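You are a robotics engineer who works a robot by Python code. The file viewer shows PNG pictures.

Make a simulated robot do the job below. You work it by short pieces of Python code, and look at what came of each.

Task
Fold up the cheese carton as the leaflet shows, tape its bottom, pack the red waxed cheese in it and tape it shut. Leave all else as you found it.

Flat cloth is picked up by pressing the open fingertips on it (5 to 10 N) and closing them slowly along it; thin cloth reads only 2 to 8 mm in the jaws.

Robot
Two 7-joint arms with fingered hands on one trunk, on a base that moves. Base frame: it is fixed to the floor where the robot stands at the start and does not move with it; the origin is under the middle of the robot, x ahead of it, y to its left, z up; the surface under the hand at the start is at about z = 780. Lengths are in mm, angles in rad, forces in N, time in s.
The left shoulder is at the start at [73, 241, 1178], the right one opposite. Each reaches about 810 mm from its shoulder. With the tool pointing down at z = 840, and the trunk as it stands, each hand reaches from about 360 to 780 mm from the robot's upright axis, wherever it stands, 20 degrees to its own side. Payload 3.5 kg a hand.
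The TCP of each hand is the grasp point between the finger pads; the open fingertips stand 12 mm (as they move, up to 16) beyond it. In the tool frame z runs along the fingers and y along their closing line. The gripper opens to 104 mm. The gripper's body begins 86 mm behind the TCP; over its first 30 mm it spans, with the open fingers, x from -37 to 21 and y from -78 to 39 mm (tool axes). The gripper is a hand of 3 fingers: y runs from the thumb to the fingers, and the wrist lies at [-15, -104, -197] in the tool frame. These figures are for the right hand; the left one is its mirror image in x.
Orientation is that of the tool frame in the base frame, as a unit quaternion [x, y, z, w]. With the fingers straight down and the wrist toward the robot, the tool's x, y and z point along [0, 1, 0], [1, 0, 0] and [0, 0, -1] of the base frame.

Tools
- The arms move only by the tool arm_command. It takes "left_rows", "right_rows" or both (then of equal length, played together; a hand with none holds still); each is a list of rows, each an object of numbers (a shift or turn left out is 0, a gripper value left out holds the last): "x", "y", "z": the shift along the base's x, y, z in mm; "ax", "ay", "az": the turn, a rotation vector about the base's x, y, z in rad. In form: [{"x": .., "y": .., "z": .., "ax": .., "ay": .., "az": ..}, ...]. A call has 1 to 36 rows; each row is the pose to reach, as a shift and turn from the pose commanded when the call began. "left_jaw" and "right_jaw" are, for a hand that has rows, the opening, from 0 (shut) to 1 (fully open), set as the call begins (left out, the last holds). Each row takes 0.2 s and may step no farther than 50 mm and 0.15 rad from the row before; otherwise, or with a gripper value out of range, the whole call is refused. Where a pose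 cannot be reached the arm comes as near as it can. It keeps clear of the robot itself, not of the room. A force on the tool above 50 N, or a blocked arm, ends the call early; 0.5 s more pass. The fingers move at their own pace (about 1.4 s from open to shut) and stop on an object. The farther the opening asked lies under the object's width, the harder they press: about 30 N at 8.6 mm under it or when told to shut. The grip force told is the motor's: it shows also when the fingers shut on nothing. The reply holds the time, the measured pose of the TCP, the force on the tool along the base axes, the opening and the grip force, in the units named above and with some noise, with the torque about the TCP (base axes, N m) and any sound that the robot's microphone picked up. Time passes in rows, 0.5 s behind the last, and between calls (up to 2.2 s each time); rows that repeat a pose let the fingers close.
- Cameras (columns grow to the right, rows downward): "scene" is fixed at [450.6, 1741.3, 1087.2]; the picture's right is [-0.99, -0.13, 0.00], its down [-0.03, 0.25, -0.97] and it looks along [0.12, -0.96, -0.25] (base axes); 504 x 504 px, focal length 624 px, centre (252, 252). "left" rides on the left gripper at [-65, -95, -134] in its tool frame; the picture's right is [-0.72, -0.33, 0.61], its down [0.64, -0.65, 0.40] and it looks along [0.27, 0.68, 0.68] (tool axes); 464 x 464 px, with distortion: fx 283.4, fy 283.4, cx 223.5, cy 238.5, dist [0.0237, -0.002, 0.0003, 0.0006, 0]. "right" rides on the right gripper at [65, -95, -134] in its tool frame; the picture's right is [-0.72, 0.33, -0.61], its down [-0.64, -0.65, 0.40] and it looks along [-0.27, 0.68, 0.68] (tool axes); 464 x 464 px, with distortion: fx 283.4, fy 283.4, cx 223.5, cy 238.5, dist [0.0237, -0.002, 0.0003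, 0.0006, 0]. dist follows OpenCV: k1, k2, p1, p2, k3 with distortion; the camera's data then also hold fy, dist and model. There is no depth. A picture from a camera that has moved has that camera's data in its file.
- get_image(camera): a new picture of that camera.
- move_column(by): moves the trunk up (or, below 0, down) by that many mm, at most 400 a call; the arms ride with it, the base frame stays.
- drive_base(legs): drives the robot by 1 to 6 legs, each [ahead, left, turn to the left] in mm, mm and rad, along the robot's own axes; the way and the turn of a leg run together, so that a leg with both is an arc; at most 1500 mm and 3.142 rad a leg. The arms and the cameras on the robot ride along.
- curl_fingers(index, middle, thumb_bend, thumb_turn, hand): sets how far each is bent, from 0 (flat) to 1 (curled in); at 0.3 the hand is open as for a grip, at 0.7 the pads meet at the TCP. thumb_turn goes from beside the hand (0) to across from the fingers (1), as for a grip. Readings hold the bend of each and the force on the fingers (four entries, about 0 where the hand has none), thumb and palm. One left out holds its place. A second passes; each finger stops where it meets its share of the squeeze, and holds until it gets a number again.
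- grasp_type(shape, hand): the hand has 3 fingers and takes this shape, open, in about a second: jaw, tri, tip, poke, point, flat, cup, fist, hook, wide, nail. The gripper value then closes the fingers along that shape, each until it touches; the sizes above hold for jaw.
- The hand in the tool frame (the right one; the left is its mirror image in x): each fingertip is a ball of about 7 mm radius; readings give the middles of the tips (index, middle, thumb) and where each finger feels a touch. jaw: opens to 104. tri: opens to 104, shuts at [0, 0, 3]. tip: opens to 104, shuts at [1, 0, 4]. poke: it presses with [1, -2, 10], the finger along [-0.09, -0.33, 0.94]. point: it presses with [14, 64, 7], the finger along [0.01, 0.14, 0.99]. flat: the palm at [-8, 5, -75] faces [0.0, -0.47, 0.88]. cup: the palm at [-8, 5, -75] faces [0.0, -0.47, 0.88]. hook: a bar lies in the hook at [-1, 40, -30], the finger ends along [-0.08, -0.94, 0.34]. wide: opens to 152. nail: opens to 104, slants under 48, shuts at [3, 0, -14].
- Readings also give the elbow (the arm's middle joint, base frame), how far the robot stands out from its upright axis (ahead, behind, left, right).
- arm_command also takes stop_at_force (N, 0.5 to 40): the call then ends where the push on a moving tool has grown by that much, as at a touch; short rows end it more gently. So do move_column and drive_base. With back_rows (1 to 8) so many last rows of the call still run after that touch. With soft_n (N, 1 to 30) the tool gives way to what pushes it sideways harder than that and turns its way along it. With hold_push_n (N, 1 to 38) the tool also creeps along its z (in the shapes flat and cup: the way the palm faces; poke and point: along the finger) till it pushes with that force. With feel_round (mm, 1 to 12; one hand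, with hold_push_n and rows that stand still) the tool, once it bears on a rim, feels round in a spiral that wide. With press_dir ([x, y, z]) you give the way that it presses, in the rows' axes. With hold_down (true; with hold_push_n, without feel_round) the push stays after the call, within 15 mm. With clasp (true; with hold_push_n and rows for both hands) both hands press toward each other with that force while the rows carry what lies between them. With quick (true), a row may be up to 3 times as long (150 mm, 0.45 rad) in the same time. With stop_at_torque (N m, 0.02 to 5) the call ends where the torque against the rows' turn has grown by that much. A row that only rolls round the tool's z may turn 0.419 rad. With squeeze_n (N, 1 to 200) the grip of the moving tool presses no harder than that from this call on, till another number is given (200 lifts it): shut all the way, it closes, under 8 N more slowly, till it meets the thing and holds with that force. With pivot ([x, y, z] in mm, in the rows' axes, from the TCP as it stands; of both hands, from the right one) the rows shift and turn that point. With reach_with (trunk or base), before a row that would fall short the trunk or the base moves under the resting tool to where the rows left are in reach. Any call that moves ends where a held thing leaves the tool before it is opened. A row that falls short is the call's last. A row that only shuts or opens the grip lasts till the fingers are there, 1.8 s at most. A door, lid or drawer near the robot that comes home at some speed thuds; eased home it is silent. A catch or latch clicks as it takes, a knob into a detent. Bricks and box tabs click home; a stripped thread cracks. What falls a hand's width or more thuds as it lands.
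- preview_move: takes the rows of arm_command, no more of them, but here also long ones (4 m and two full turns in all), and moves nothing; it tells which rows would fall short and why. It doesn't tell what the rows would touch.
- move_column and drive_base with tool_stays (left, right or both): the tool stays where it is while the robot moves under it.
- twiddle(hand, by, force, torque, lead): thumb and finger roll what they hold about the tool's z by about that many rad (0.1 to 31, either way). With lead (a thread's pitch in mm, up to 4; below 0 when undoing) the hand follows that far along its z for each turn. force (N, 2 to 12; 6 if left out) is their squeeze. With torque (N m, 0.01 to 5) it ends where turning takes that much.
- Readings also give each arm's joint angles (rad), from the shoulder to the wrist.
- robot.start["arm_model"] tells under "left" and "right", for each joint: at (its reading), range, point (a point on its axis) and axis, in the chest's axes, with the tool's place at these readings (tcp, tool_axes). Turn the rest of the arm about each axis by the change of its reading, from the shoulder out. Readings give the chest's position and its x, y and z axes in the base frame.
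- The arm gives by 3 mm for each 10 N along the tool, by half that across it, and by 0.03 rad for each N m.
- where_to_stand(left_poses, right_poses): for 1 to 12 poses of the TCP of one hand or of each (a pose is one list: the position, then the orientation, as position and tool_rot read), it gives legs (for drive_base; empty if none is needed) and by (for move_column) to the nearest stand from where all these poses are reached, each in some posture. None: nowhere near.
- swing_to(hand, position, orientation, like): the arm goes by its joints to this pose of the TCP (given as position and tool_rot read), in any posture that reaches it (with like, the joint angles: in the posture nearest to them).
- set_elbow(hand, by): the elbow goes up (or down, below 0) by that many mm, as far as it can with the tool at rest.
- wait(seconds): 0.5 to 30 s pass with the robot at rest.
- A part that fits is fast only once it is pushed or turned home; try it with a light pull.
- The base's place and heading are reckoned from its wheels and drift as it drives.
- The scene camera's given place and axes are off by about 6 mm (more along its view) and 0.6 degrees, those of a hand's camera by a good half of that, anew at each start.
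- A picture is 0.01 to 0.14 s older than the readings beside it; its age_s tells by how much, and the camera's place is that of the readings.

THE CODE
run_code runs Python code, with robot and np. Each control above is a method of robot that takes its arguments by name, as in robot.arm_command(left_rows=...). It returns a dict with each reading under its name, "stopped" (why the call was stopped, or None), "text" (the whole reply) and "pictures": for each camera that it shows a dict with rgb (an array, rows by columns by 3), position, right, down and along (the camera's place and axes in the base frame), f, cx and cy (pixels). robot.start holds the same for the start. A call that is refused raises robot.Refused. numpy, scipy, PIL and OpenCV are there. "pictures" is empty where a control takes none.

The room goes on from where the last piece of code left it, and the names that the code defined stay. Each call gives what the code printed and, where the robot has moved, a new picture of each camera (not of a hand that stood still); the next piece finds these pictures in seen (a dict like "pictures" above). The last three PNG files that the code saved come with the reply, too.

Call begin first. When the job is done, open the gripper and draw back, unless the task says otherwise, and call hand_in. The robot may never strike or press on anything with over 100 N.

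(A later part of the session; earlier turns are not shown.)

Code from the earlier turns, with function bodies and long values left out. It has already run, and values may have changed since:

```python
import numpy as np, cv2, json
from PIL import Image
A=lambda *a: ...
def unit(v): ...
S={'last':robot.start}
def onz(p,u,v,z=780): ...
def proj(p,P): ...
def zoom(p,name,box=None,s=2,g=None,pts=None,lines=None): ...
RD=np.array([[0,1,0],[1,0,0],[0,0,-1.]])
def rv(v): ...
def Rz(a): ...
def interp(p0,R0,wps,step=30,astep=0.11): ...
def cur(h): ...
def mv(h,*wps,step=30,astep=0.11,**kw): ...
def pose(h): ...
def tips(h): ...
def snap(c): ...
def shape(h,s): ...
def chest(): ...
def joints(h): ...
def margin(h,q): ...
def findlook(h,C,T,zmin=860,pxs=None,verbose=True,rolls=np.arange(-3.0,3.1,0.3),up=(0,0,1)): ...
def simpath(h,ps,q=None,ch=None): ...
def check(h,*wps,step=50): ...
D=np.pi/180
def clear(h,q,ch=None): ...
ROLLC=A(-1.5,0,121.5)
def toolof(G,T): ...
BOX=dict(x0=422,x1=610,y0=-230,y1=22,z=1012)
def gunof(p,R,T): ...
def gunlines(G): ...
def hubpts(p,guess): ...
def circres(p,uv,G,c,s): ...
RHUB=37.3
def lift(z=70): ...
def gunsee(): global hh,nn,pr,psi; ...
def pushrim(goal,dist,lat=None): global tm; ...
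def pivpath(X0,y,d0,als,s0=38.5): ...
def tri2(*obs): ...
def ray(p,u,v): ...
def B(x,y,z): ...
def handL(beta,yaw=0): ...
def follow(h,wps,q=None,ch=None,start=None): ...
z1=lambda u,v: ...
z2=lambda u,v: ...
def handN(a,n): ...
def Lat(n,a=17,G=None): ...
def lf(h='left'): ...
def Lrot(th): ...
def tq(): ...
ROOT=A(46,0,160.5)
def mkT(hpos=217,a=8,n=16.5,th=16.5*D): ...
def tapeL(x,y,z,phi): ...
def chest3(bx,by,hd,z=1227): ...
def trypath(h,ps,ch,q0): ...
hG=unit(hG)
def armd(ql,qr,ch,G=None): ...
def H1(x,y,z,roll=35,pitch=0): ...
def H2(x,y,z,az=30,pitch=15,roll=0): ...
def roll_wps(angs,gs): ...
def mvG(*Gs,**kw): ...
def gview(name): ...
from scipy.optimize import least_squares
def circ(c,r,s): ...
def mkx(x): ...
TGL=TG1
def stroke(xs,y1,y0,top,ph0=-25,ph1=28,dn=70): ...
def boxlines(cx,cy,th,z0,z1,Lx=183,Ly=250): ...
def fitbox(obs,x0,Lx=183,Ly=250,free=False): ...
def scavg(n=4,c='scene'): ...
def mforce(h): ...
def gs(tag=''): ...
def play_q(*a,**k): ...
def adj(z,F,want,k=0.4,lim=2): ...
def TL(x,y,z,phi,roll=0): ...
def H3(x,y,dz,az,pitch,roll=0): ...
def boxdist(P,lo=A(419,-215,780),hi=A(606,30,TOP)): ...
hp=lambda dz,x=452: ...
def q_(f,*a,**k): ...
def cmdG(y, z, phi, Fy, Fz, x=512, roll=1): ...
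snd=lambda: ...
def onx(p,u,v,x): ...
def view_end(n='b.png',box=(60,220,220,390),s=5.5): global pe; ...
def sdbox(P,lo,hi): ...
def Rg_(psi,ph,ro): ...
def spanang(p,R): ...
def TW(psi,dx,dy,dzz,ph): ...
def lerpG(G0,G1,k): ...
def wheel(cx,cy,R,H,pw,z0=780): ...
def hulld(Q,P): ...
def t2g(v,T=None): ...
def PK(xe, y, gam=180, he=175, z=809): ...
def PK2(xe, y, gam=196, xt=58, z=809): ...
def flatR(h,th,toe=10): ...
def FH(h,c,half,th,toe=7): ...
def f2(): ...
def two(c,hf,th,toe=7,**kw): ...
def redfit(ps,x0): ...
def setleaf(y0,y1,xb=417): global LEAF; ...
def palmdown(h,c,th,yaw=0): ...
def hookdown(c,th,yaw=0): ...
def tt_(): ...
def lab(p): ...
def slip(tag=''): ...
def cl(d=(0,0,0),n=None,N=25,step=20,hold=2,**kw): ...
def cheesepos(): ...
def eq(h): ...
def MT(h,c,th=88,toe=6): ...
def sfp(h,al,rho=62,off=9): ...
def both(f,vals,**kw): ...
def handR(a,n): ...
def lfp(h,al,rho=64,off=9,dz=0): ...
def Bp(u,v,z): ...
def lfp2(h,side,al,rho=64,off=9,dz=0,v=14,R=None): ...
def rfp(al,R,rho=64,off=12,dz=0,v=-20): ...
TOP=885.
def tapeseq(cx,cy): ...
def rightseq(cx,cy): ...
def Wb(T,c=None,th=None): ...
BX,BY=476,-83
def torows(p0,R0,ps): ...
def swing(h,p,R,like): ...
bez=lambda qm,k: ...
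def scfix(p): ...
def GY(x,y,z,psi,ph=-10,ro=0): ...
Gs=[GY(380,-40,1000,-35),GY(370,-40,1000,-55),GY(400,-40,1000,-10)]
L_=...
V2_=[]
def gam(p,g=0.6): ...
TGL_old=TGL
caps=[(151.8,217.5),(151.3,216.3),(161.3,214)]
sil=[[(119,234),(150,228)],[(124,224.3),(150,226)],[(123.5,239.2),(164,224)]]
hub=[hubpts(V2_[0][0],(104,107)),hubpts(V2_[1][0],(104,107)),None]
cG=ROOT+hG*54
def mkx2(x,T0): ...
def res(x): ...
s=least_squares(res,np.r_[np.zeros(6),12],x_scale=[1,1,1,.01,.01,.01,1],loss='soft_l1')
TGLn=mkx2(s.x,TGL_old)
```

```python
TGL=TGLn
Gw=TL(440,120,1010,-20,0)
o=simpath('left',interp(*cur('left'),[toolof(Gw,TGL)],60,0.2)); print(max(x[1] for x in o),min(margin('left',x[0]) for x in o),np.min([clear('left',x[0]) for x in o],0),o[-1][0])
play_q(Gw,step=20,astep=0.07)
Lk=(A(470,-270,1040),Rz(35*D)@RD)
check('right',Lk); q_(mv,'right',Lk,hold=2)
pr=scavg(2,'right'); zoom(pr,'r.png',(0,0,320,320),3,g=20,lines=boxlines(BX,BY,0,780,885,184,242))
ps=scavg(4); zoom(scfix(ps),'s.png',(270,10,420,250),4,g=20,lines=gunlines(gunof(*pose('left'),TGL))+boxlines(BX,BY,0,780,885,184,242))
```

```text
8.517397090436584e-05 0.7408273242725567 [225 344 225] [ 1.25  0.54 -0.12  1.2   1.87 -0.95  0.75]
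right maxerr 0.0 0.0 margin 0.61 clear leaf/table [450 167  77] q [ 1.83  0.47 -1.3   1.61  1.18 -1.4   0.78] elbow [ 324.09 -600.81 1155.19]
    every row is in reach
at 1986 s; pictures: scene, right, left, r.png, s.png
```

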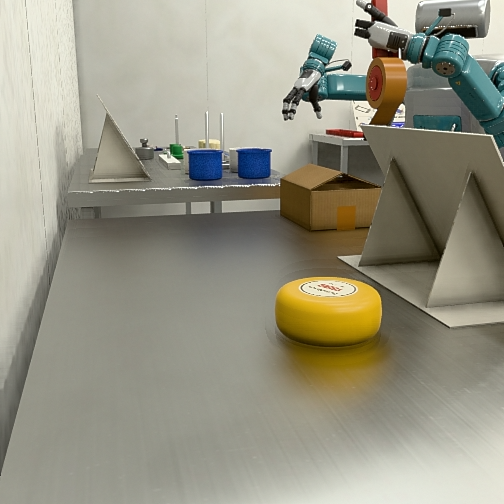

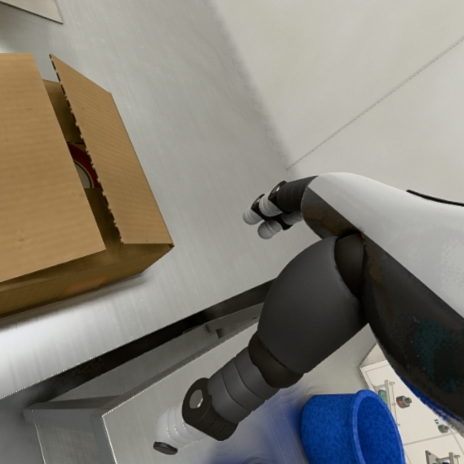

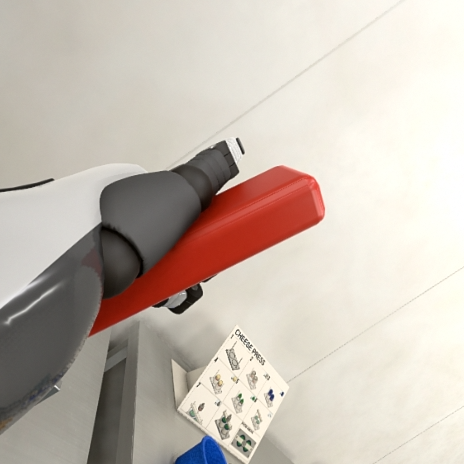

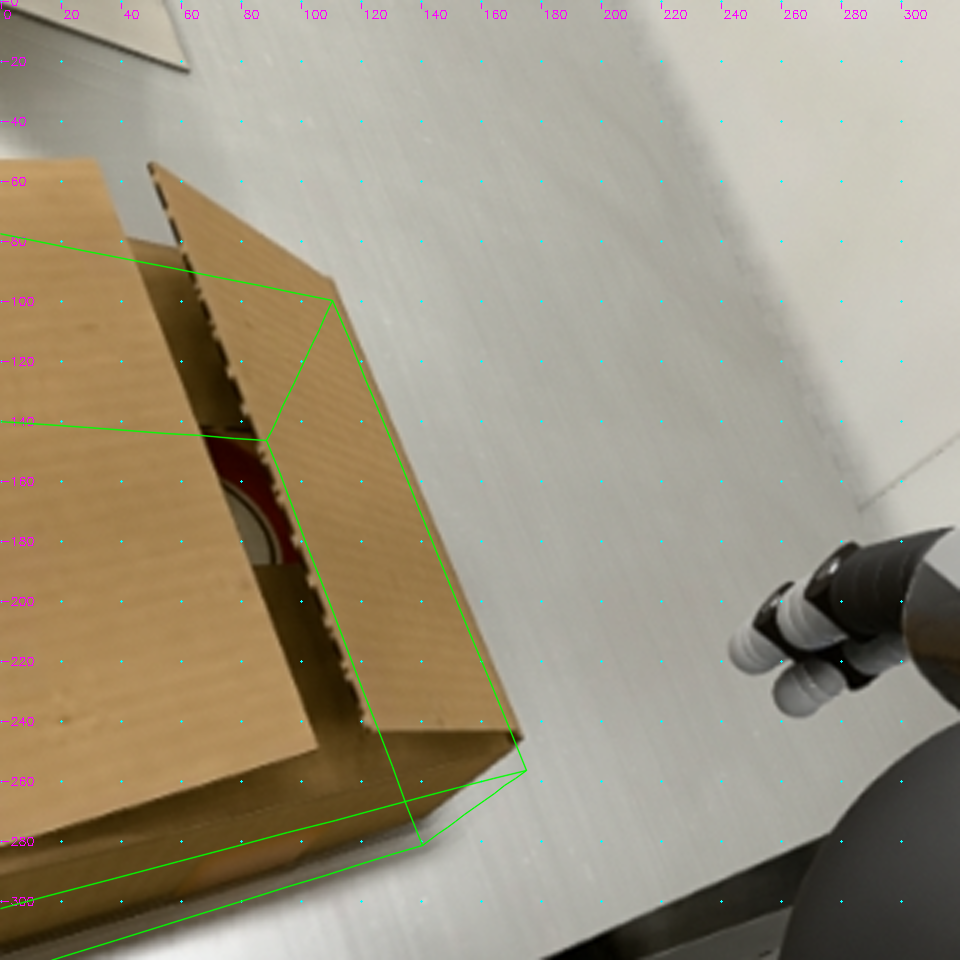

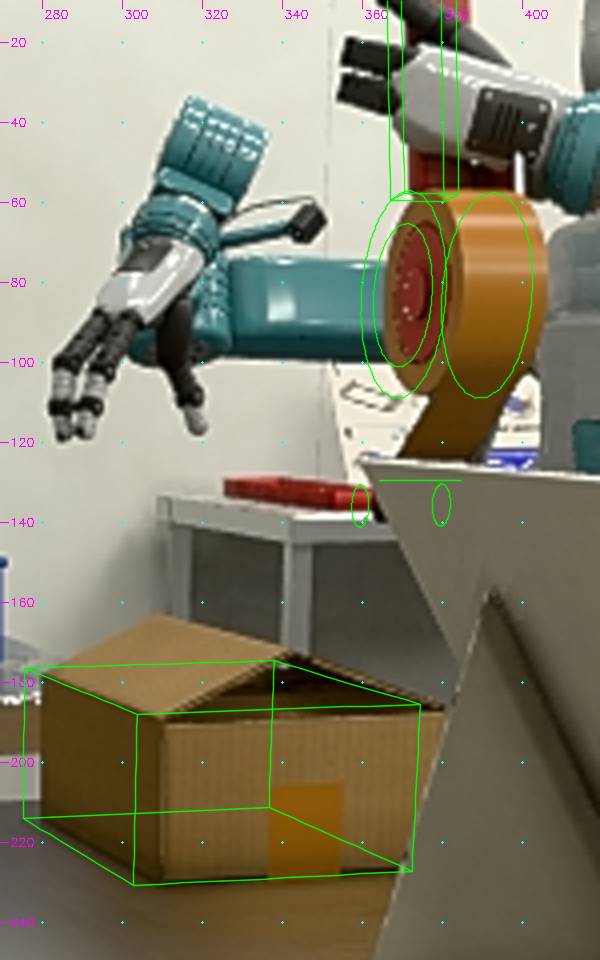

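```python
ua=(90-90*np.cos(25*D))/92
obs=[(pr,(1,-1,883),(173.5,245.5)),(pr,(1,1,883),(110,93)),(pr,(1,-1,780),(139,271)),(pr,(-ua,-.99,922),(105.5,249)),(pr,(ua,-.99,922),(123,243)),(pr,(-ua,.99,922),(31.5,53)),(pr,(ua,.99,922),(50,54))]
x=fitbox(obs,[476,-72,0],184,242); x=fitbox(obs[:3],[476,-72,0],184,242)
for a,b_ in(((105.5,249),(123,243)),((31.5,53),(50,54))): print((onz(pr,*a,922)+onz(pr,*b_,922))/2)
print(onz(pr,173.5,245.5,883),onz(pr,110,93,883),onz(pr,139,271,780),onz(pr,0,316,780))
cx,cy=477,-71
Ls=tapeseq(cx,cy); ps_=[toolof(G,TGL) for G in Ls]
o=simpath('left',interp(*cur('left'),ps_,400,2))
R1,R3=rightseq(cx,cy)
o1=simpath('right',interp(*cur('right'),R1,60,.2)); o3=simpath('right',interp(*R1[0],R3,60,.2),q=o1[-1][0])
print('L err',round(max(x[1] for x in o)),'marg',np.round([margin('left',x[0]) for x in o],2),'clear',np.min([clear('left',x[0]) for x in o],0))
print('R1',o1[-1][0],margin('right',o1[-1][0]),'R3',o3[-1][:2],margin('right',o3[-1][0]),clear('right',o3[-1][0]))
print('    d1',[armd(x[0],o1[-1][0],chest(),G) for x,G in zip(o[:7],Ls)],'d3',[armd(x[0],o3[-1][0],chest(),G) for x,G in zip(o[4:],Ls[4:])])
for x_ in o: print(x_[0],np.round(x_[3][3]),np.round(x_[3][5]))
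```

```text
fit [480.61 -69.17] -0.25 [] res [-0.7  1.1  0.2  0.6  0.5  1.5  1.4 -0.1  0.6  2.7  0.9 -5.7  0.1 -1.6]
fit [481.23 -67.8 ] -0.1 [] res [-0.6 -0.1  0.1 -0.3  0.7  0.4]
[ 479.69 -187.39  922.  ]
[479.17  44.99 922.  ]
[ 573.76 -189.29  883.  ] [573.17  52.57 883.  ] [ 572.17 -188.06  780.  ] [ 400.92 -194.65  780.  ]
L err 0 marg [0.81 0.72 0.64 0.68 0.61 0.57 0.5  0.3  0.32 0.34 0.43 0.44] clear [123 148  13]
R1 [ 1.2   0.29 -1.22  1.65  0.2  -1.16  1.89] 0.6962630932534759 R3 (array([ 0.91, -0.28, -1.5 ,  0.7 , -1.52, -1.26,  2.25]), np.float64(0.004947247683171931)) 0.12007595983788377 (338, 8, -22)
    d1 [(262, 266), (252, 264), (211, 209), (224, 219), (150, 140), (77, 64), (-1, -4)] d3 [(124, 77), (87, 49), (79, 53), (81, 85), (47, 91), (44, 95), (46, 116), (126, 147)]
[ 1.19  0.41 -0.07  0.98  1.94 -0.96  0.49] [ 111.   78. 1002.] [ 347.  200. 1091.]
[ 1.08  0.32  0.08  0.83  1.94 -1.08  0.23] [109.  55. 972.] [347. 200. 994.]
[ 0.96  0.24  0.06  1.09  1.85 -0.96  0.35] [ 99.  27. 938.] [347. 145. 994.]
[ 1.05  0.27  0.04  1.17  1.76 -0.93  0.55] [110.  41. 960.] [ 347.  150. 1061.]
[ 0.96  0.21 -0.12  1.41  1.58 -0.77  0.69] [104.  16. 935.] [ 347.   64. 1064.]
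[ 0.94  0.17 -0.32  1.54  1.34 -0.63  0.88] [107.  -2. 929.] [ 347.  -21. 1071.]
[ 1.02  0.1  -0.6   1.58  0.86 -0.65  1.12] [128. -24. 943.] [ 348. -126. 1084.]
[ 1.12 -0.1  -0.9   1.42  0.43 -0.75  1.25] [156. -88. 965.] [ 347. -262. 1071.]
[ 1.05 -0.08 -1.    1.32  0.36 -0.59  1.28] [142. -87. 946.] [ 347. -269. 1003.]
[ 1.02 -0.06 -0.96  1.34  0.39 -0.46  1.37] [136. -82. 938.] [ 347. -255.  995.]
[ 1.81  0.09 -2.13  1.28  1.06  0.46  1.76] [ 194.  -19. 1127.] [ 376. -186.  995.]
[ 1.57  0.04 -1.4   1.3   1.03 -0.27  1.44] [ 194.  -41. 1075.] [ 372. -256. 1095.]
at 1986 s; pictures: none, as the robot has not moved
```

```python
BX,BY=481,-68; YL,YR=BY+121,BY-121
BOX.update(x0=BX-92,x1=BX+92,y0=YR,y1=YL,z=925)
for az,pi_,dy in((25,10,0),(30,14,0),(35,15,0),(35,15,-20),(30,18,-10)):
    o3=trypath('right',[H3(BX-54,BY+dy,60,az,pi_),H3(BX-54,BY+dy,0,az,pi_)],chest(),A(0.5,0.3,-0.3,1.5,1.0,0,0))
    print(az,pi_,dy,o3[1][0],round(o3[1][1]),round(margin('right',o3[1][0]),2),clear('right',o3[1][0]),[armd(x_[0],o3[1][0],chest(),G) for x_,G in zip(o[4:],Ls[4:])])
q_(shape,'right','jaw')
w=H1(BX,YR+30,TOP+65,40,10); check('right',H1(BX,YR,TOP+120,40,10),w)
q_(mv,'right',H1(BX,YR,TOP+120,40,10),jaw=0.28); r=q_(mv,'right',w,stop_at_force=3,hold=2)
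print(tips('right'),joints('right'))
pr=snap('right'); zoom(pr,'r.png',None,2)
ps=scavg(4); zoom(scfix(ps),'s.png',(270,100,400,240),6,g=10)
```

```text
25 10 0 [ 0.83 -0.32 -1.25  0.64  1.34  1.16 -0.86] 0 0.08 (334, 8, -20) [(124, 72), (88, 45), (81, 51), (82, 84), (47, 91), (44, 95), (47, 114), (128, 147)]
30 14 0 [ 0.78 -0.2  -1.21  0.89  1.37  0.99 -0.95] 0 0.2 (332, 17, -22) [(126, 74), (88, 43), (79, 46), (77, 78), (47, 87), (39, 88), (39, 109), (123, 140)]
35 15 0 [ 0.75 -0.15 -1.14  0.98  1.28  0.86 -0.9 ] 0 0.25 (331, 9, -25) [(129, 76), (90, 41), (80, 42), (78, 72), (45, 81), (37, 82), (35, 103), (121, 134)]
35 15 -20 [ 0.68 -0.1  -1.05  1.09  1.21  0.79 -0.92] 0 0.3 (350, 9, -25) [(139, 91), (99, 47), (82, 39), (76, 59), (41, 68), (34, 68), (25, 92), (117, 119)]
30 18 -10 [ 0.73 -0.14 -1.16  1.07  1.46  0.91 -1.1 ] 0 0.27 (341, 26, -21) [(130, 82), (92, 46), (75, 44), (68, 71), (35, 80), (27, 81), (29, 103), (116, 132)]
right maxerr 0.0 0.0 margin 0.63 clear leaf/table [430 176  40] q [ 1.34  0.29 -1.21  1.69  0.33 -1.24  1.88] elbow [ 305.25 -554.64 1016.17]
    every row is in reach
[[ 501.61 -155.88  953.8 ]
 [ 503.53 -168.93  943.53]
 [ 459.58 -155.62  944.85]] [ 1.34  0.3  -1.22  1.69  0.33 -1.24  1.89]
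at 1993 s; pictures: scene, right, r.png, s.png
```

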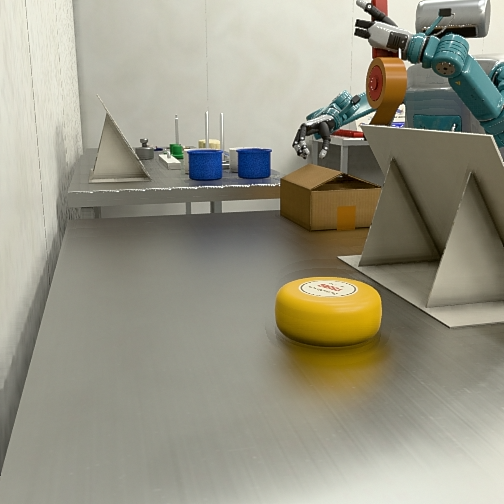

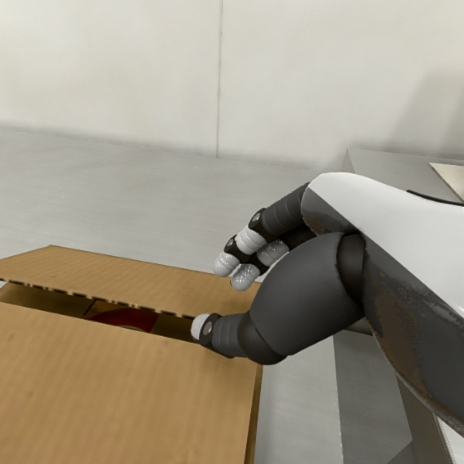

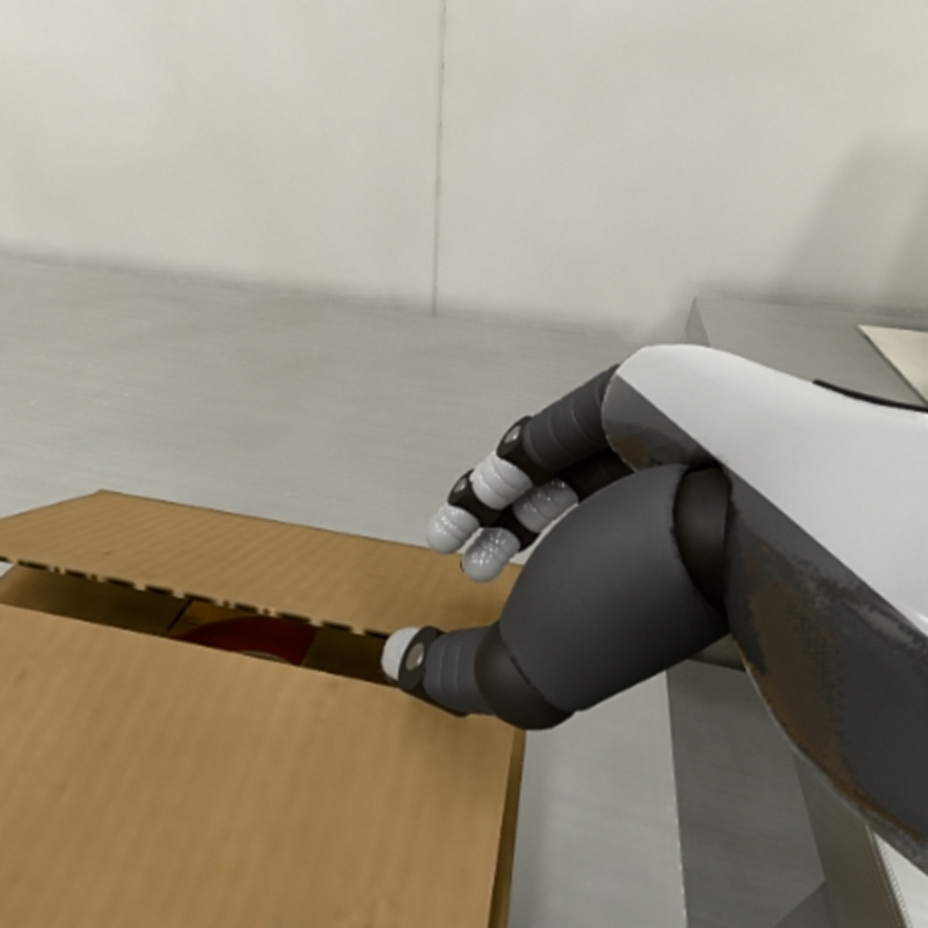

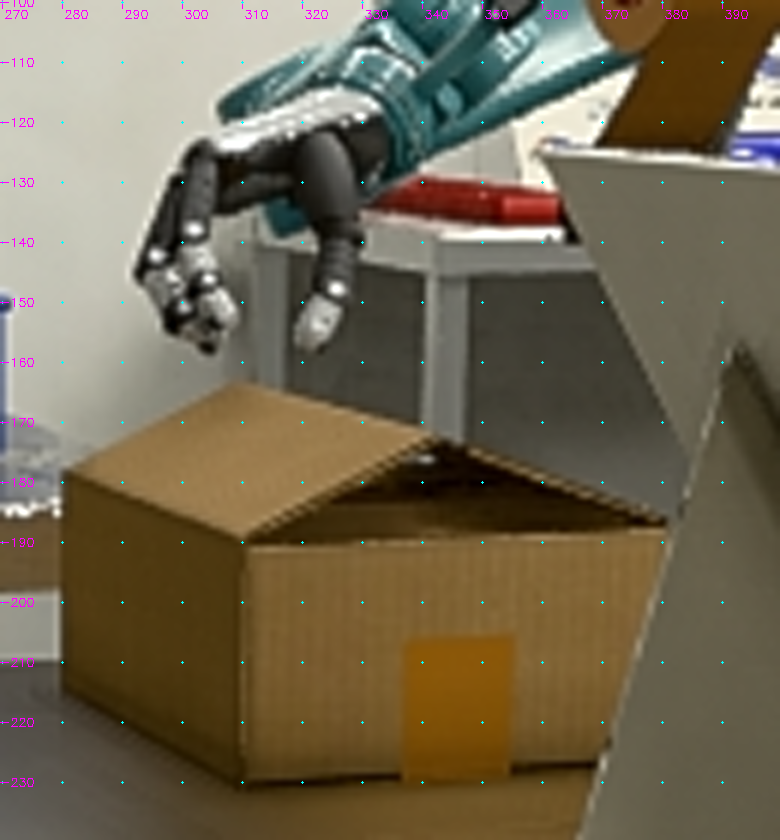

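```python
pf=scfix(ps)
print('tips px',proj(pf,tips('right')))
C_=[A(BX+92,YR,883),A(BX+92,YL,883),A(BX-92,YL,883),A(BX+92,YL,780),A(BX+92,YR,780),A(BX+8.4,YR,922),A(BX+8.4,YL,922),A(BX,YL,810)]
print(proj(pf,C_))
for z in (TOP+40,TOP+25,TOP+16,TOP+12,TOP+10):
    r=q_(mv,'right',H1(BX-2,YR+30,z,40,10),step=6,stop_at_force=12,hold=2)
    F=mforce('right'); print(z-TOP,np.round(F,1),tips('right')[:,2],S['last']['right_finger forces'])
    if r['stopped'] or F[2]>11: break
pr=snap('right'); zoom(pr,'r.png',None,2)
ps=scavg(4); zoom(scfix(ps),'s.png',(270,100,400,240),6,g=10)
```

```text
tips px [[304.6  152.25]
 [302.29 155.72]
 [319.3  155.3 ]]
[[275.4  177.96]
 [303.77 189.74]
 [375.27 187.23]
 [302.88 232.21]
 [275.04 215.04]
 [304.68 162.91]
 [337.32 172.32]
 [338.97 218.31]]
40.0 [-0.  -0.1  2.2] [930.6  920.33 922.3 ] [0.0, 1.1, 0.1, 0.0, 0.8, 0.0]
25.0 [-0.2 -0.   3.8] [917.04 906.78 908.34] [0.1, 1.3, 0.0, 0.1, 1.6, 0.0]
16.0 [0.2 0.1 4.8] [908.64 898.38 899.88] [0.0, 3.0, 0.1, 0.2, 1.8, 0.0]
12.0 [-0.3 -0.7  5.4] [905.25 895.   896.46] [0.1, 3.2, 0.0, 0.0, 2.1, 0.0]
10.0 [-0.9 -1.4  7.3] [904.79 894.52 895.85] [0.0, 3.6, 0.1, 0.0, 3.2, 0.1]
at 1999 s; pictures: scene, right, r.png, s.png
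```

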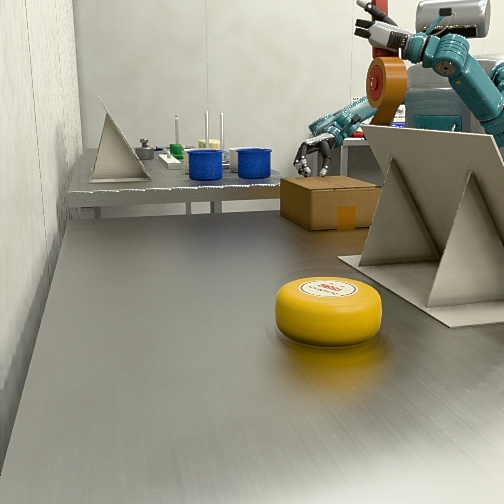

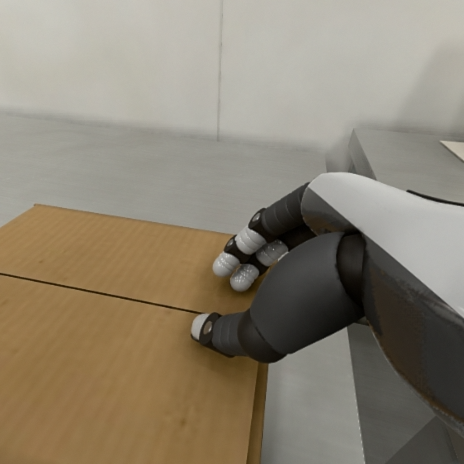

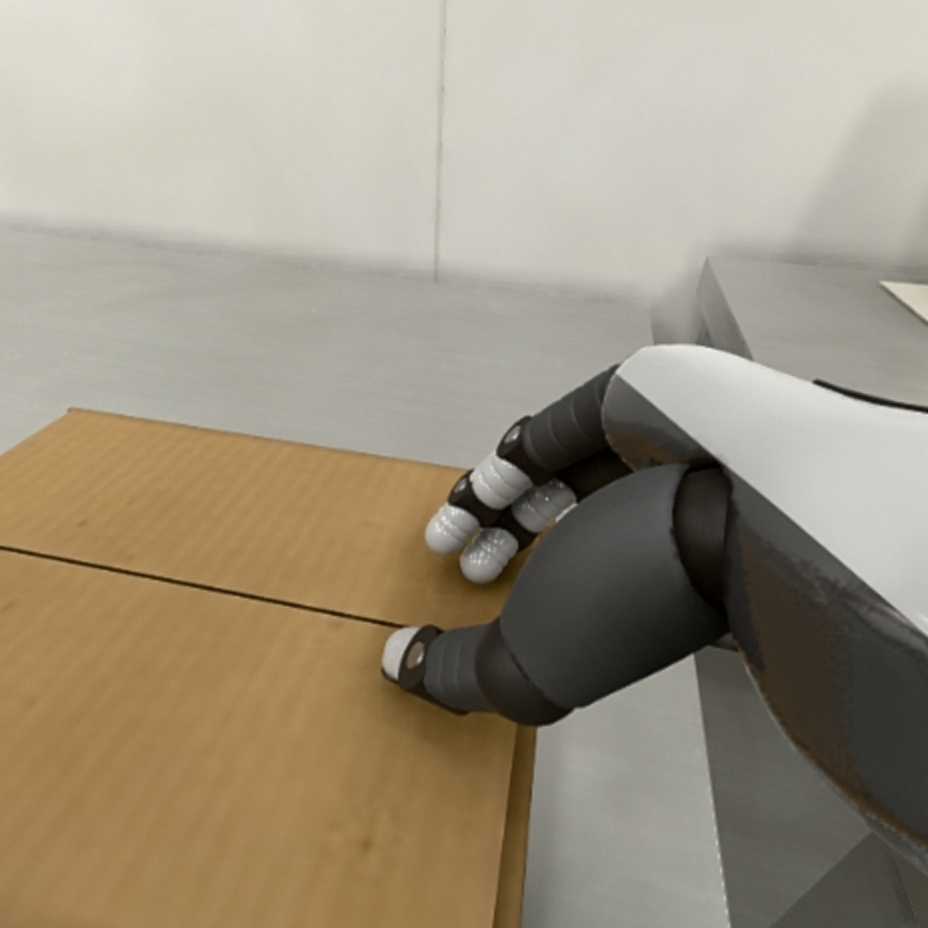

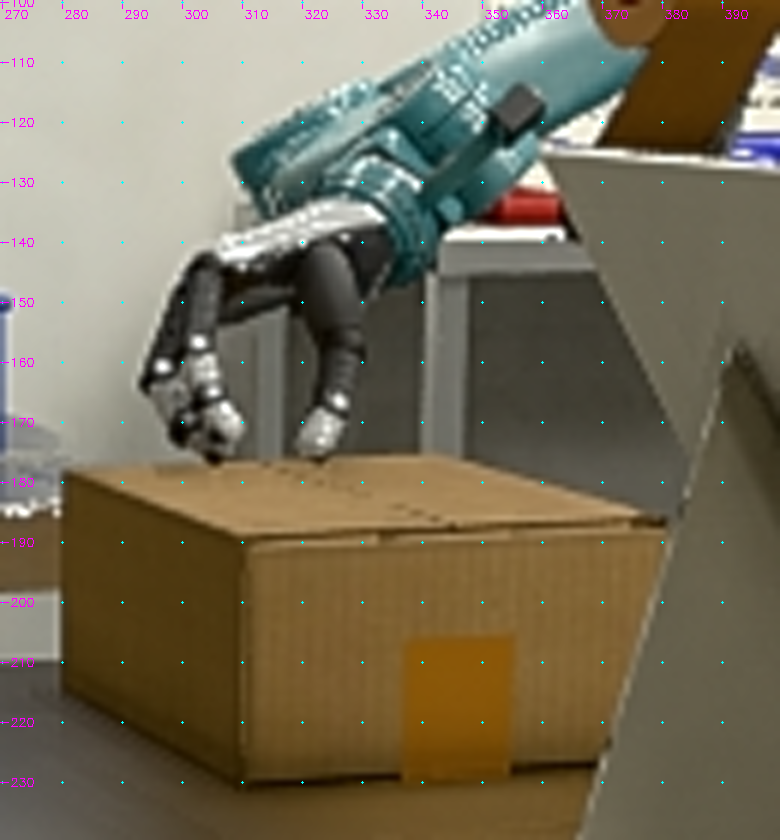

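```python
print(onz(pr,0,274,886),onz(pr,100,294,886),onz(pr,199,313,886),onz(pr,35,204.5,883))
for z in (TOP+8,TOP+6.5,TOP+5):
    r=q_(mv,'right',H1(BX-2,YR+30,z,40,10),step=2,stop_at_force=10,hold=2)
    F=mforce('right'); print(z-TOP,np.round(F,1),S['last']['right_finger forces'])
    if r['stopped'] or F[2]>11.5: break
XG=478
play_q(TL(XG,YL+50,TOP+60,-25),step=20,astep=0.06)
play_q(TL(XG,YL+40,TOP-20,-25),TL(XG,YL+26,TOP-50,-25),step=10,stop_at_force=4,hold=2)
gs()
ps=scavg(4); zoom(scfix(ps),'s.png',(290,100,400,250),6,g=10,lines=gunlines(gunof(*pose('left'),TGL)))
zoom(scfix(ps),'s2.png',(290,100,400,250),6,g=10)
```

```text
[473.08  -6.77 886.  ] [473.16 -82.34 886.  ] [ 474.15 -150.17  886.  ] [565.4   44.66 883.  ]
8.0 [-0.3 -1.4  9.3] [0.0, 6.8, 0.0, 0.0, 3.1, 0.0]
6.5 [-0.7 -0.9 11.6] [0.0, 9.8, 0.0, 0.0, 2.2, 0.0]
 rol [479.   78.6 836.1] dev [ 1.  -0.4  1.1] phi -24.9 Fe [ 0.1 -0.2 -0.3] Me [-0.   -0.   -0.03] rxF [-0.06 -0.04 -0.  ] ff [19.3, 19.4, 27.6, 12.4] | R [ 1.3 -0.8 10.8] []
at 2008 s; pictures: scene, left, s.png, s2.png
```

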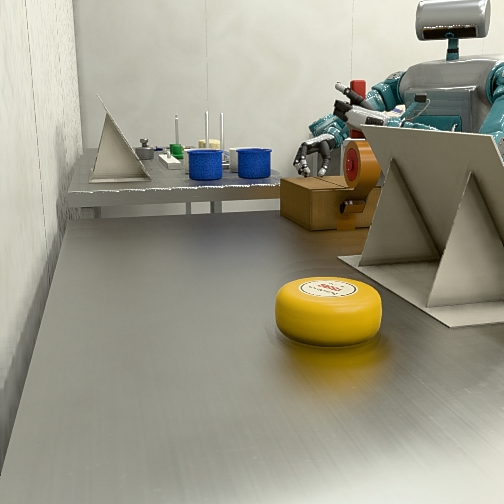

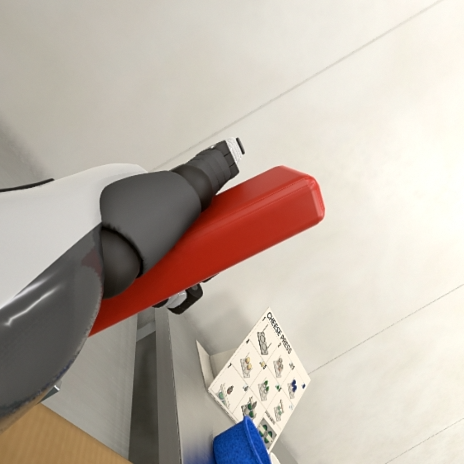

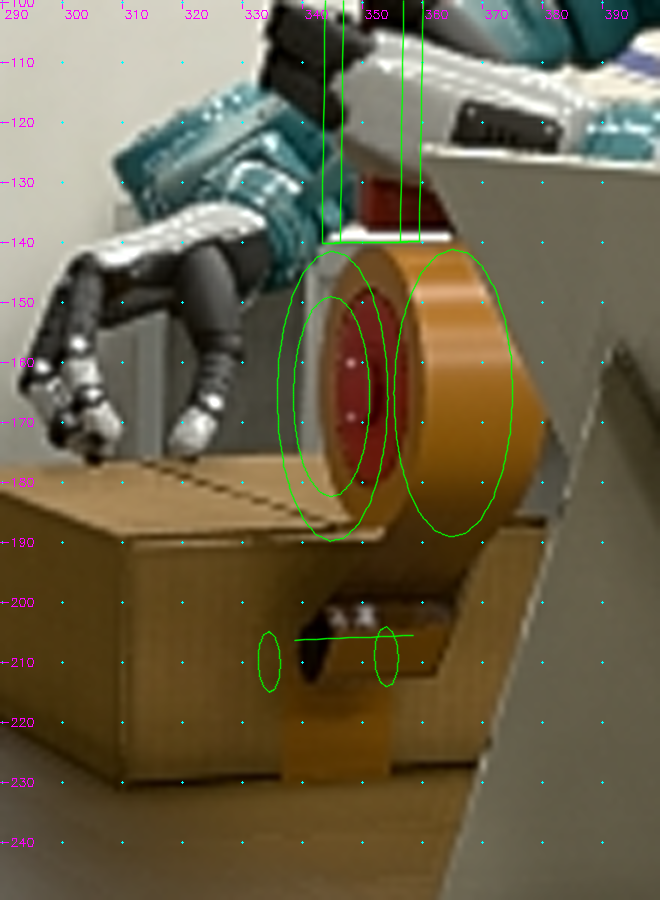

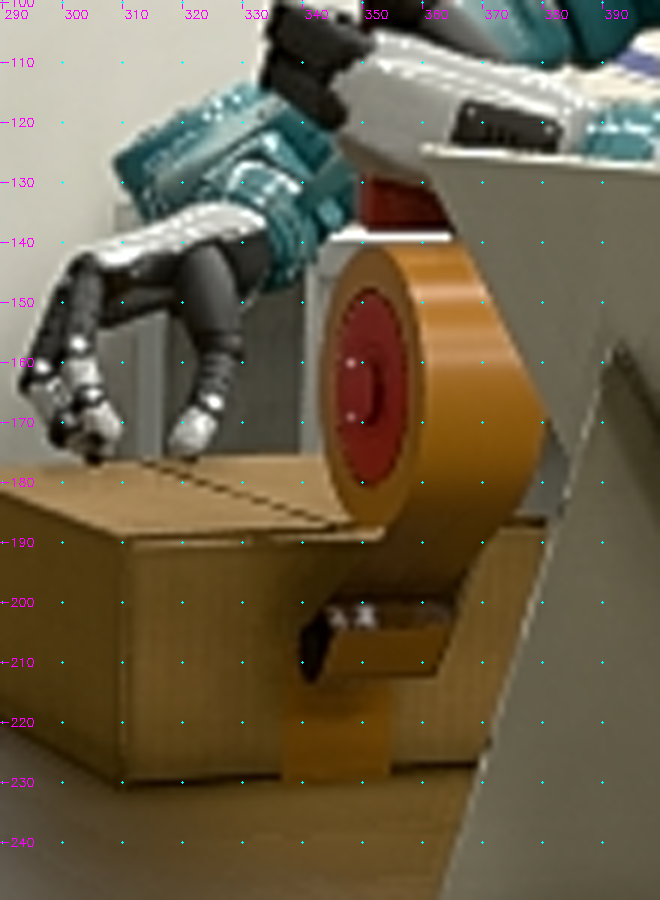

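```python
r=q_(mv,'right',H1(BX-2,YR+30,TOP+6,40,13),step=2,astep=0.02,hold=2)
print(np.round(mforce('right'),1),S['last']['right_finger forces'],tips('right')[:,2])
XG=484
play_q(TL(XG,YL+22,TOP-60,-25),step=5,hold=2); gs()
for y in (YL+16,YL+12,YL+8,YL+4,YL):
    play_q(TL(XG,y,TOP-60,-25),step=4,hold=3); Fe,_=gs(y-YL)
    if Fe[1]>2: break
ps=scavg(4); zoom(scfix(ps),'s.png',(290,140,400,250),8,g=10)
```

```text
[-0.3 -0.7 10.8] [0.0, 5.3, 0.0, 0.0, 5.3, 0.0] [903.85 893.77 895.  ]
 rol [483.8  75.7 825.7] dev [-0.2  0.7  0.7] phi -24.9 Fe [-0.1  0.   0.1] Me [-0.01 -0.    0.  ] rxF [0.01 0.04 0.01] ff [19.4, 19.3, 27.7, 12.2] | R [-0.1 -0.9 10.6] []
16 rol [484.4  69.  826.3] dev [ 0.4 -0.   1.3] phi -24.9 Fe [0.2 0.3 0. ] Me [-0.02 -0.03  0.04] rxF [ 0.08 -0.05 -0.01] ff [19.4, 19.5, 27.7, 12.4] | R [-0.3 -0.6 10.2] []
12 rol [484.5  65.  826.5] dev [ 0.5 -0.   1.5] phi -24.9 Fe [-0.1  0.3 -0.1] Me [-0.02  0.01  0.03] rxF [ 0.07  0.02 -0.  ] ff [19.3, 19.4, 27.7, 12.3] | R [-0.1 -0.7 10.7] []
8 rol [484.1  60.3 825.5] dev [ 0.1 -0.7  0.5] phi -25.1 Fe [-0.1  0.3 -0.1] Me [ 0.2  -0.01 -0.01] rxF [ 0.07  0.02 -0.  ] ff [19.6, 19.2, 25.9, 15.1] | R [-0.6 -0.7 10.9] []
4 rol [484.4  60.  826.5] dev [0.4 3.  1.5] phi -24.6 Fe [0.1 2.  0.5] Me [0.35 0.01 0.01] rxF [ 0.52 -0.01 -0.04] ff [20.0, 19.1, 24.0, 19.0] | R [-0.6 -1.3 10.6] []
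at 2014 s; pictures: scene, left, s.png
```

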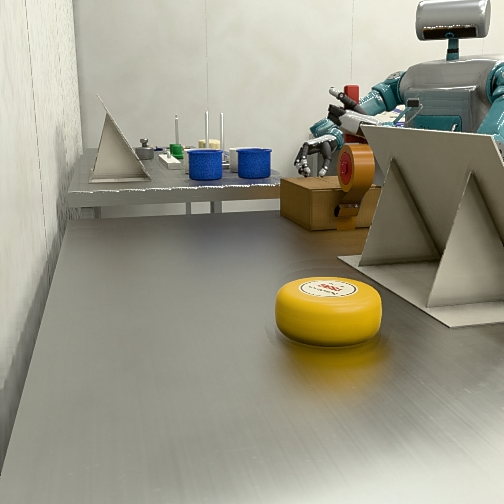

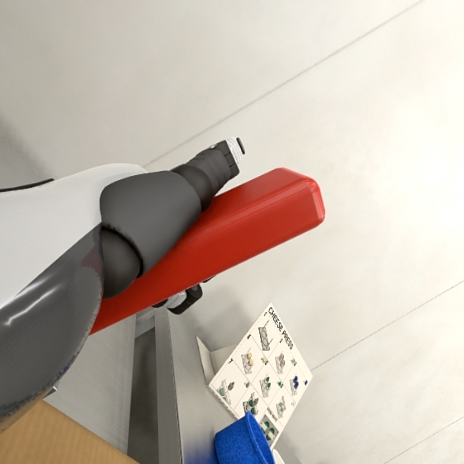

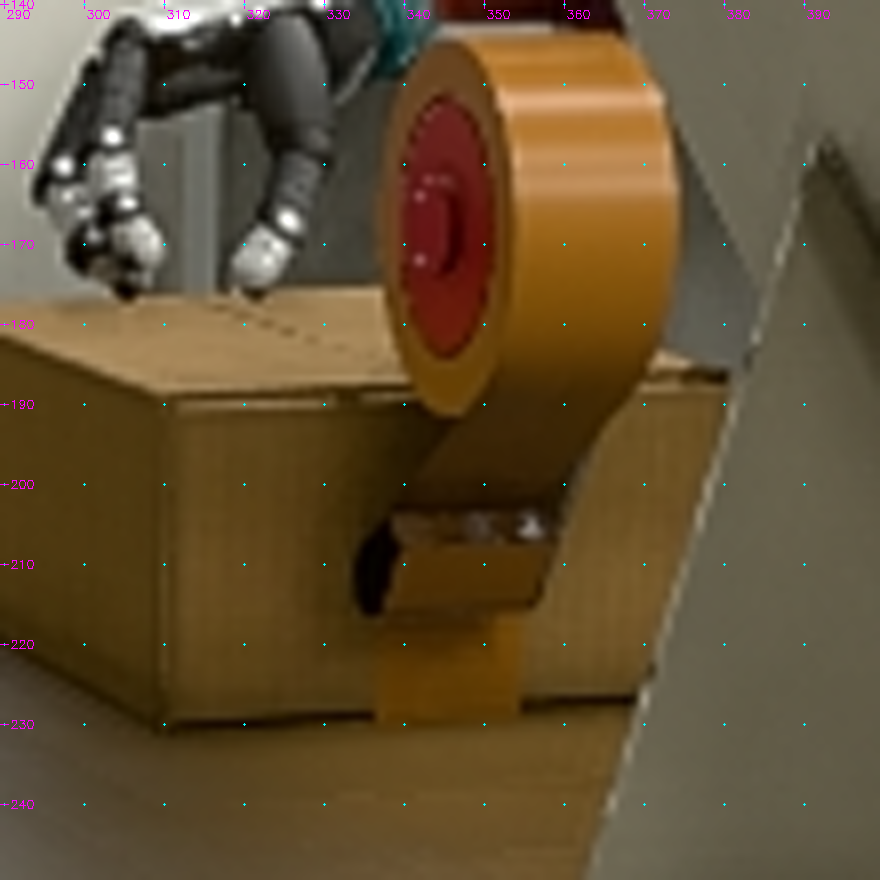

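```python
y=YL
for i in range(8):
    r=play_q(TL(XG,y,TOP-60,-25),step=3,hold=3); Fe,Me=gs('%.1f'%(y-YL))
    Fy=Me[0]/0.24
    if Fy>5.2: break
    y-=min(4,max(1.5,(5.5-Fy)*3.5))
z=TOP-60
for i in range(4):
    z+=7
    r=play_q(TL(XG,y,z,-25),step=3,hold=2); s1=r.get('sound'); Fe,Me=gs('%.1f %.1f'%(y-YL,z-TOP)); print('   ',[l for l in r['text'].split('\n') if 'sound' in l or 'hear' in l])
    y-=np.clip((5.5-Me[0]/0.24)*2.5,-2,2)
ps=scavg(4); zoom(scfix(ps),'s.png',(290,140,400,250),8,g=10)
```

```text
0.0 rol [486.4  58.  826.4] dev [2.4 5.  1.4] phi -24.0 Fe [-0.2  2.6 -0.1] Me [ 0.61  0.01 -0.03] rxF [ 0.63  0.05 -0.04] ff [20.6, 19.0, 21.9, 23.2] | R [-0.5 -1.1 11. ] []
-4.0 rol [484.6  55.8 825.5] dev [0.6 6.8 0.5] phi -23.7 Fe [-0.1  3.3  0.2] Me [ 0.76  0.01 -0.04] rxF [ 0.82  0.02 -0.06] ff [21.2, 19.0, 20.5, 26.9] | R [-0.7 -1.3 10.4] []
-8.0 rol [484.1  53.7 826.2] dev [0.1 8.7 1.2] phi -23.5 Fe [-0.2  4.2  0.4] Me [ 0.97  0.07 -0.06] rxF [ 1.06  0.07 -0.07] ff [22.0, 19.1, 19.1, 30.6] | R [-0.4 -1.1 10.4] ['rip']
-12.0 rol [485.2  51.2 826.6] dev [ 1.2 10.2  1.6] phi -23.1 Fe [-0.7  5.   0.5] Me [ 1.13  0.04 -0.06] rxF [ 1.27  0.2  -0.06] ff [24.0, 19.7, 19.5, 32.1] | R [-0.9 -1.1 10.7] []
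-14.8 rol [484.4  49.  826.5] dev [ 0.4 10.8  1.5] phi -23.1 Fe [-0.3  5.  -0. ] Me [ 1.23 -0.   -0.02] rxF [ 1.24  0.07 -0.08] ff [24.8, 20.1, 18.7, 34.2] | R [-0.5 -1.4 11.2] []
-16.3 rol [483.1  48.  826.6] dev [-0.9 11.4  1.6] phi -22.8 Fe [-0.2  5.5  0. ] Me [ 1.26  0.04 -0.06] rxF [ 1.36  0.05 -0.1 ] ff [25.1, 19.9, 18.1, 35.5] | R [-0.6 -2.2 10.6] []
-16.3 -53.0 rol [485.2  46.5 833. ] dev [1.2 9.8 1. ] phi -23.0 Fe [ 0.4  5.3 -0.8] Me [ 1.33  0.01 -0.02] rxF [ 1.27 -0.12 -0.12] ff [25.4, 20.1, 18.0, 36.5] | R [-0.6 -1.6 10.8] ['snap, rip']
    ['heard: snap, rip']
-16.2 -46.0 rol [485.7  47.  840. ] dev [ 1.7 10.2  1. ] phi -23.1 Fe [-0.1  4.7 -0.8] Me [ 1.24 -0.02 -0.05] rxF [ 1.12  0.01 -0.08] ff [25.2, 19.9, 18.4, 35.7] | R [-0.9 -1.8 10.8] []
    []
-17.1 -39.0 rol [486.1  46.4 846.6] dev [ 2.1 10.5  0.6] phi -23.0 Fe [ 0.   5.6 -0.5] Me [ 1.23  0.03 -0.03] rxF [ 1.37 -0.02 -0.11] ff [25.2, 19.9, 18.4, 35.7] | R [-0.8 -1.9 10.8] ['rip']
    ['heard: rip']
-18.0 -32.0 rol [483.8  46.9 854.4] dev [-0.2 12.   1.4] phi -22.8 Fe [-0.1  5.6 -0.6] Me [ 1.32 -0.03 -0.06] rxF [ 1.37  0.01 -0.11] ff [25.7, 19.8, 17.6, 36.7] | R [-0.4 -1.3 11.2] []
    []
at 2025 s; pictures: scene, left, s.png
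```

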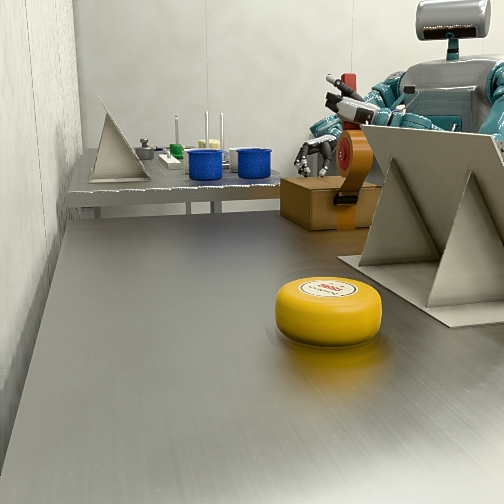

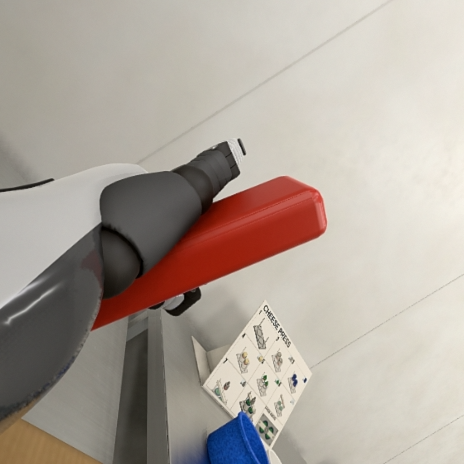

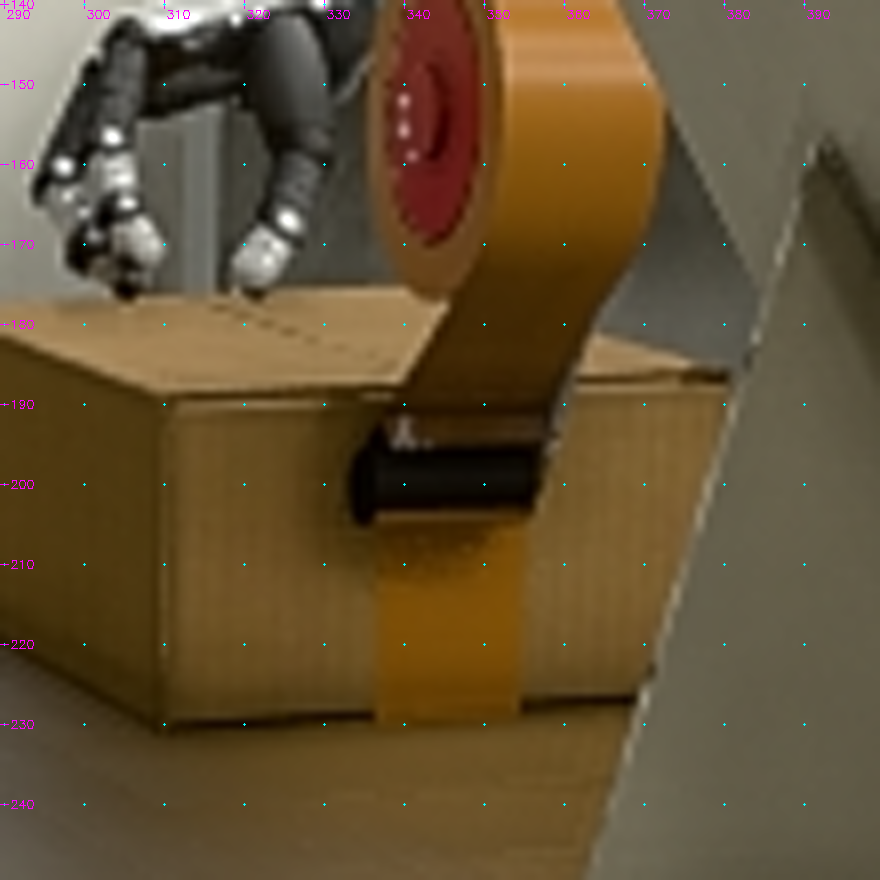

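```python
def hs(r): return [l for l in r['text'].split('\n') if 'heard' in l]
for i in range(4):
    z+=6
    r=play_q(TL(XG,y,z,-25),step=3,hold=2); Fe,Me=gs('%.1f %.1f'%(y-YL,z-TOP))
    y-=np.clip((5.6-Me[0]/0.24)*2.5,-2,2)
ps=scavg(6); zoom(gam(scfix(ps),0.7),'s.png',(310,165,385,240),12,g=10)
```

```text
-18.1 -26.0 rol [484.9  46.6 858.8] dev [ 0.9 11.7 -0.2] phi -22.8 Fe [ 0.1  5.7 -0.4] Me [ 1.32 -0.02 -0.03] rxF [ 1.38 -0.02 -0.12] ff [25.7, 19.8, 17.5, 37.5] | R [-0.6 -1.7 10.6] []
-18.4 -20.0 rol [484.8  45.  865.2] dev [ 0.8 10.4  0.2] phi -23.0 Fe [ 0.1  5.3 -0.8] Me [ 1.27  0.03 -0.06] rxF [ 1.27 -0.04 -0.1 ] ff [25.4, 19.8, 18.0, 36.8] | R [-0.7 -1.3 10.4] ['rip']
-19.1 -14.0 rol [485.   44.  872.8] dev [ 1.  10.1  1.8] phi -22.9 Fe [ 0.1  5.4 -0.1] Me [ 1.32 -0.05 -0.05] rxF [ 1.34 -0.03 -0.11] ff [25.7, 19.8, 17.4, 37.9] | R [-0.5 -1.3 10.9] []
-19.4 -8.0 rol [485.1  45.  879.7] dev [ 1.1 11.4  2.7] phi -22.8 Fe [ 0.1  6.2 -0.3] Me [ 1.37 -0.01 -0.07] rxF [ 1.51 -0.03 -0.12] ff [25.9, 19.7, 17.1, 38.5] | R [-0.5 -1.5 10.4] []
at 2030 s; pictures: scene, left, s.png
```

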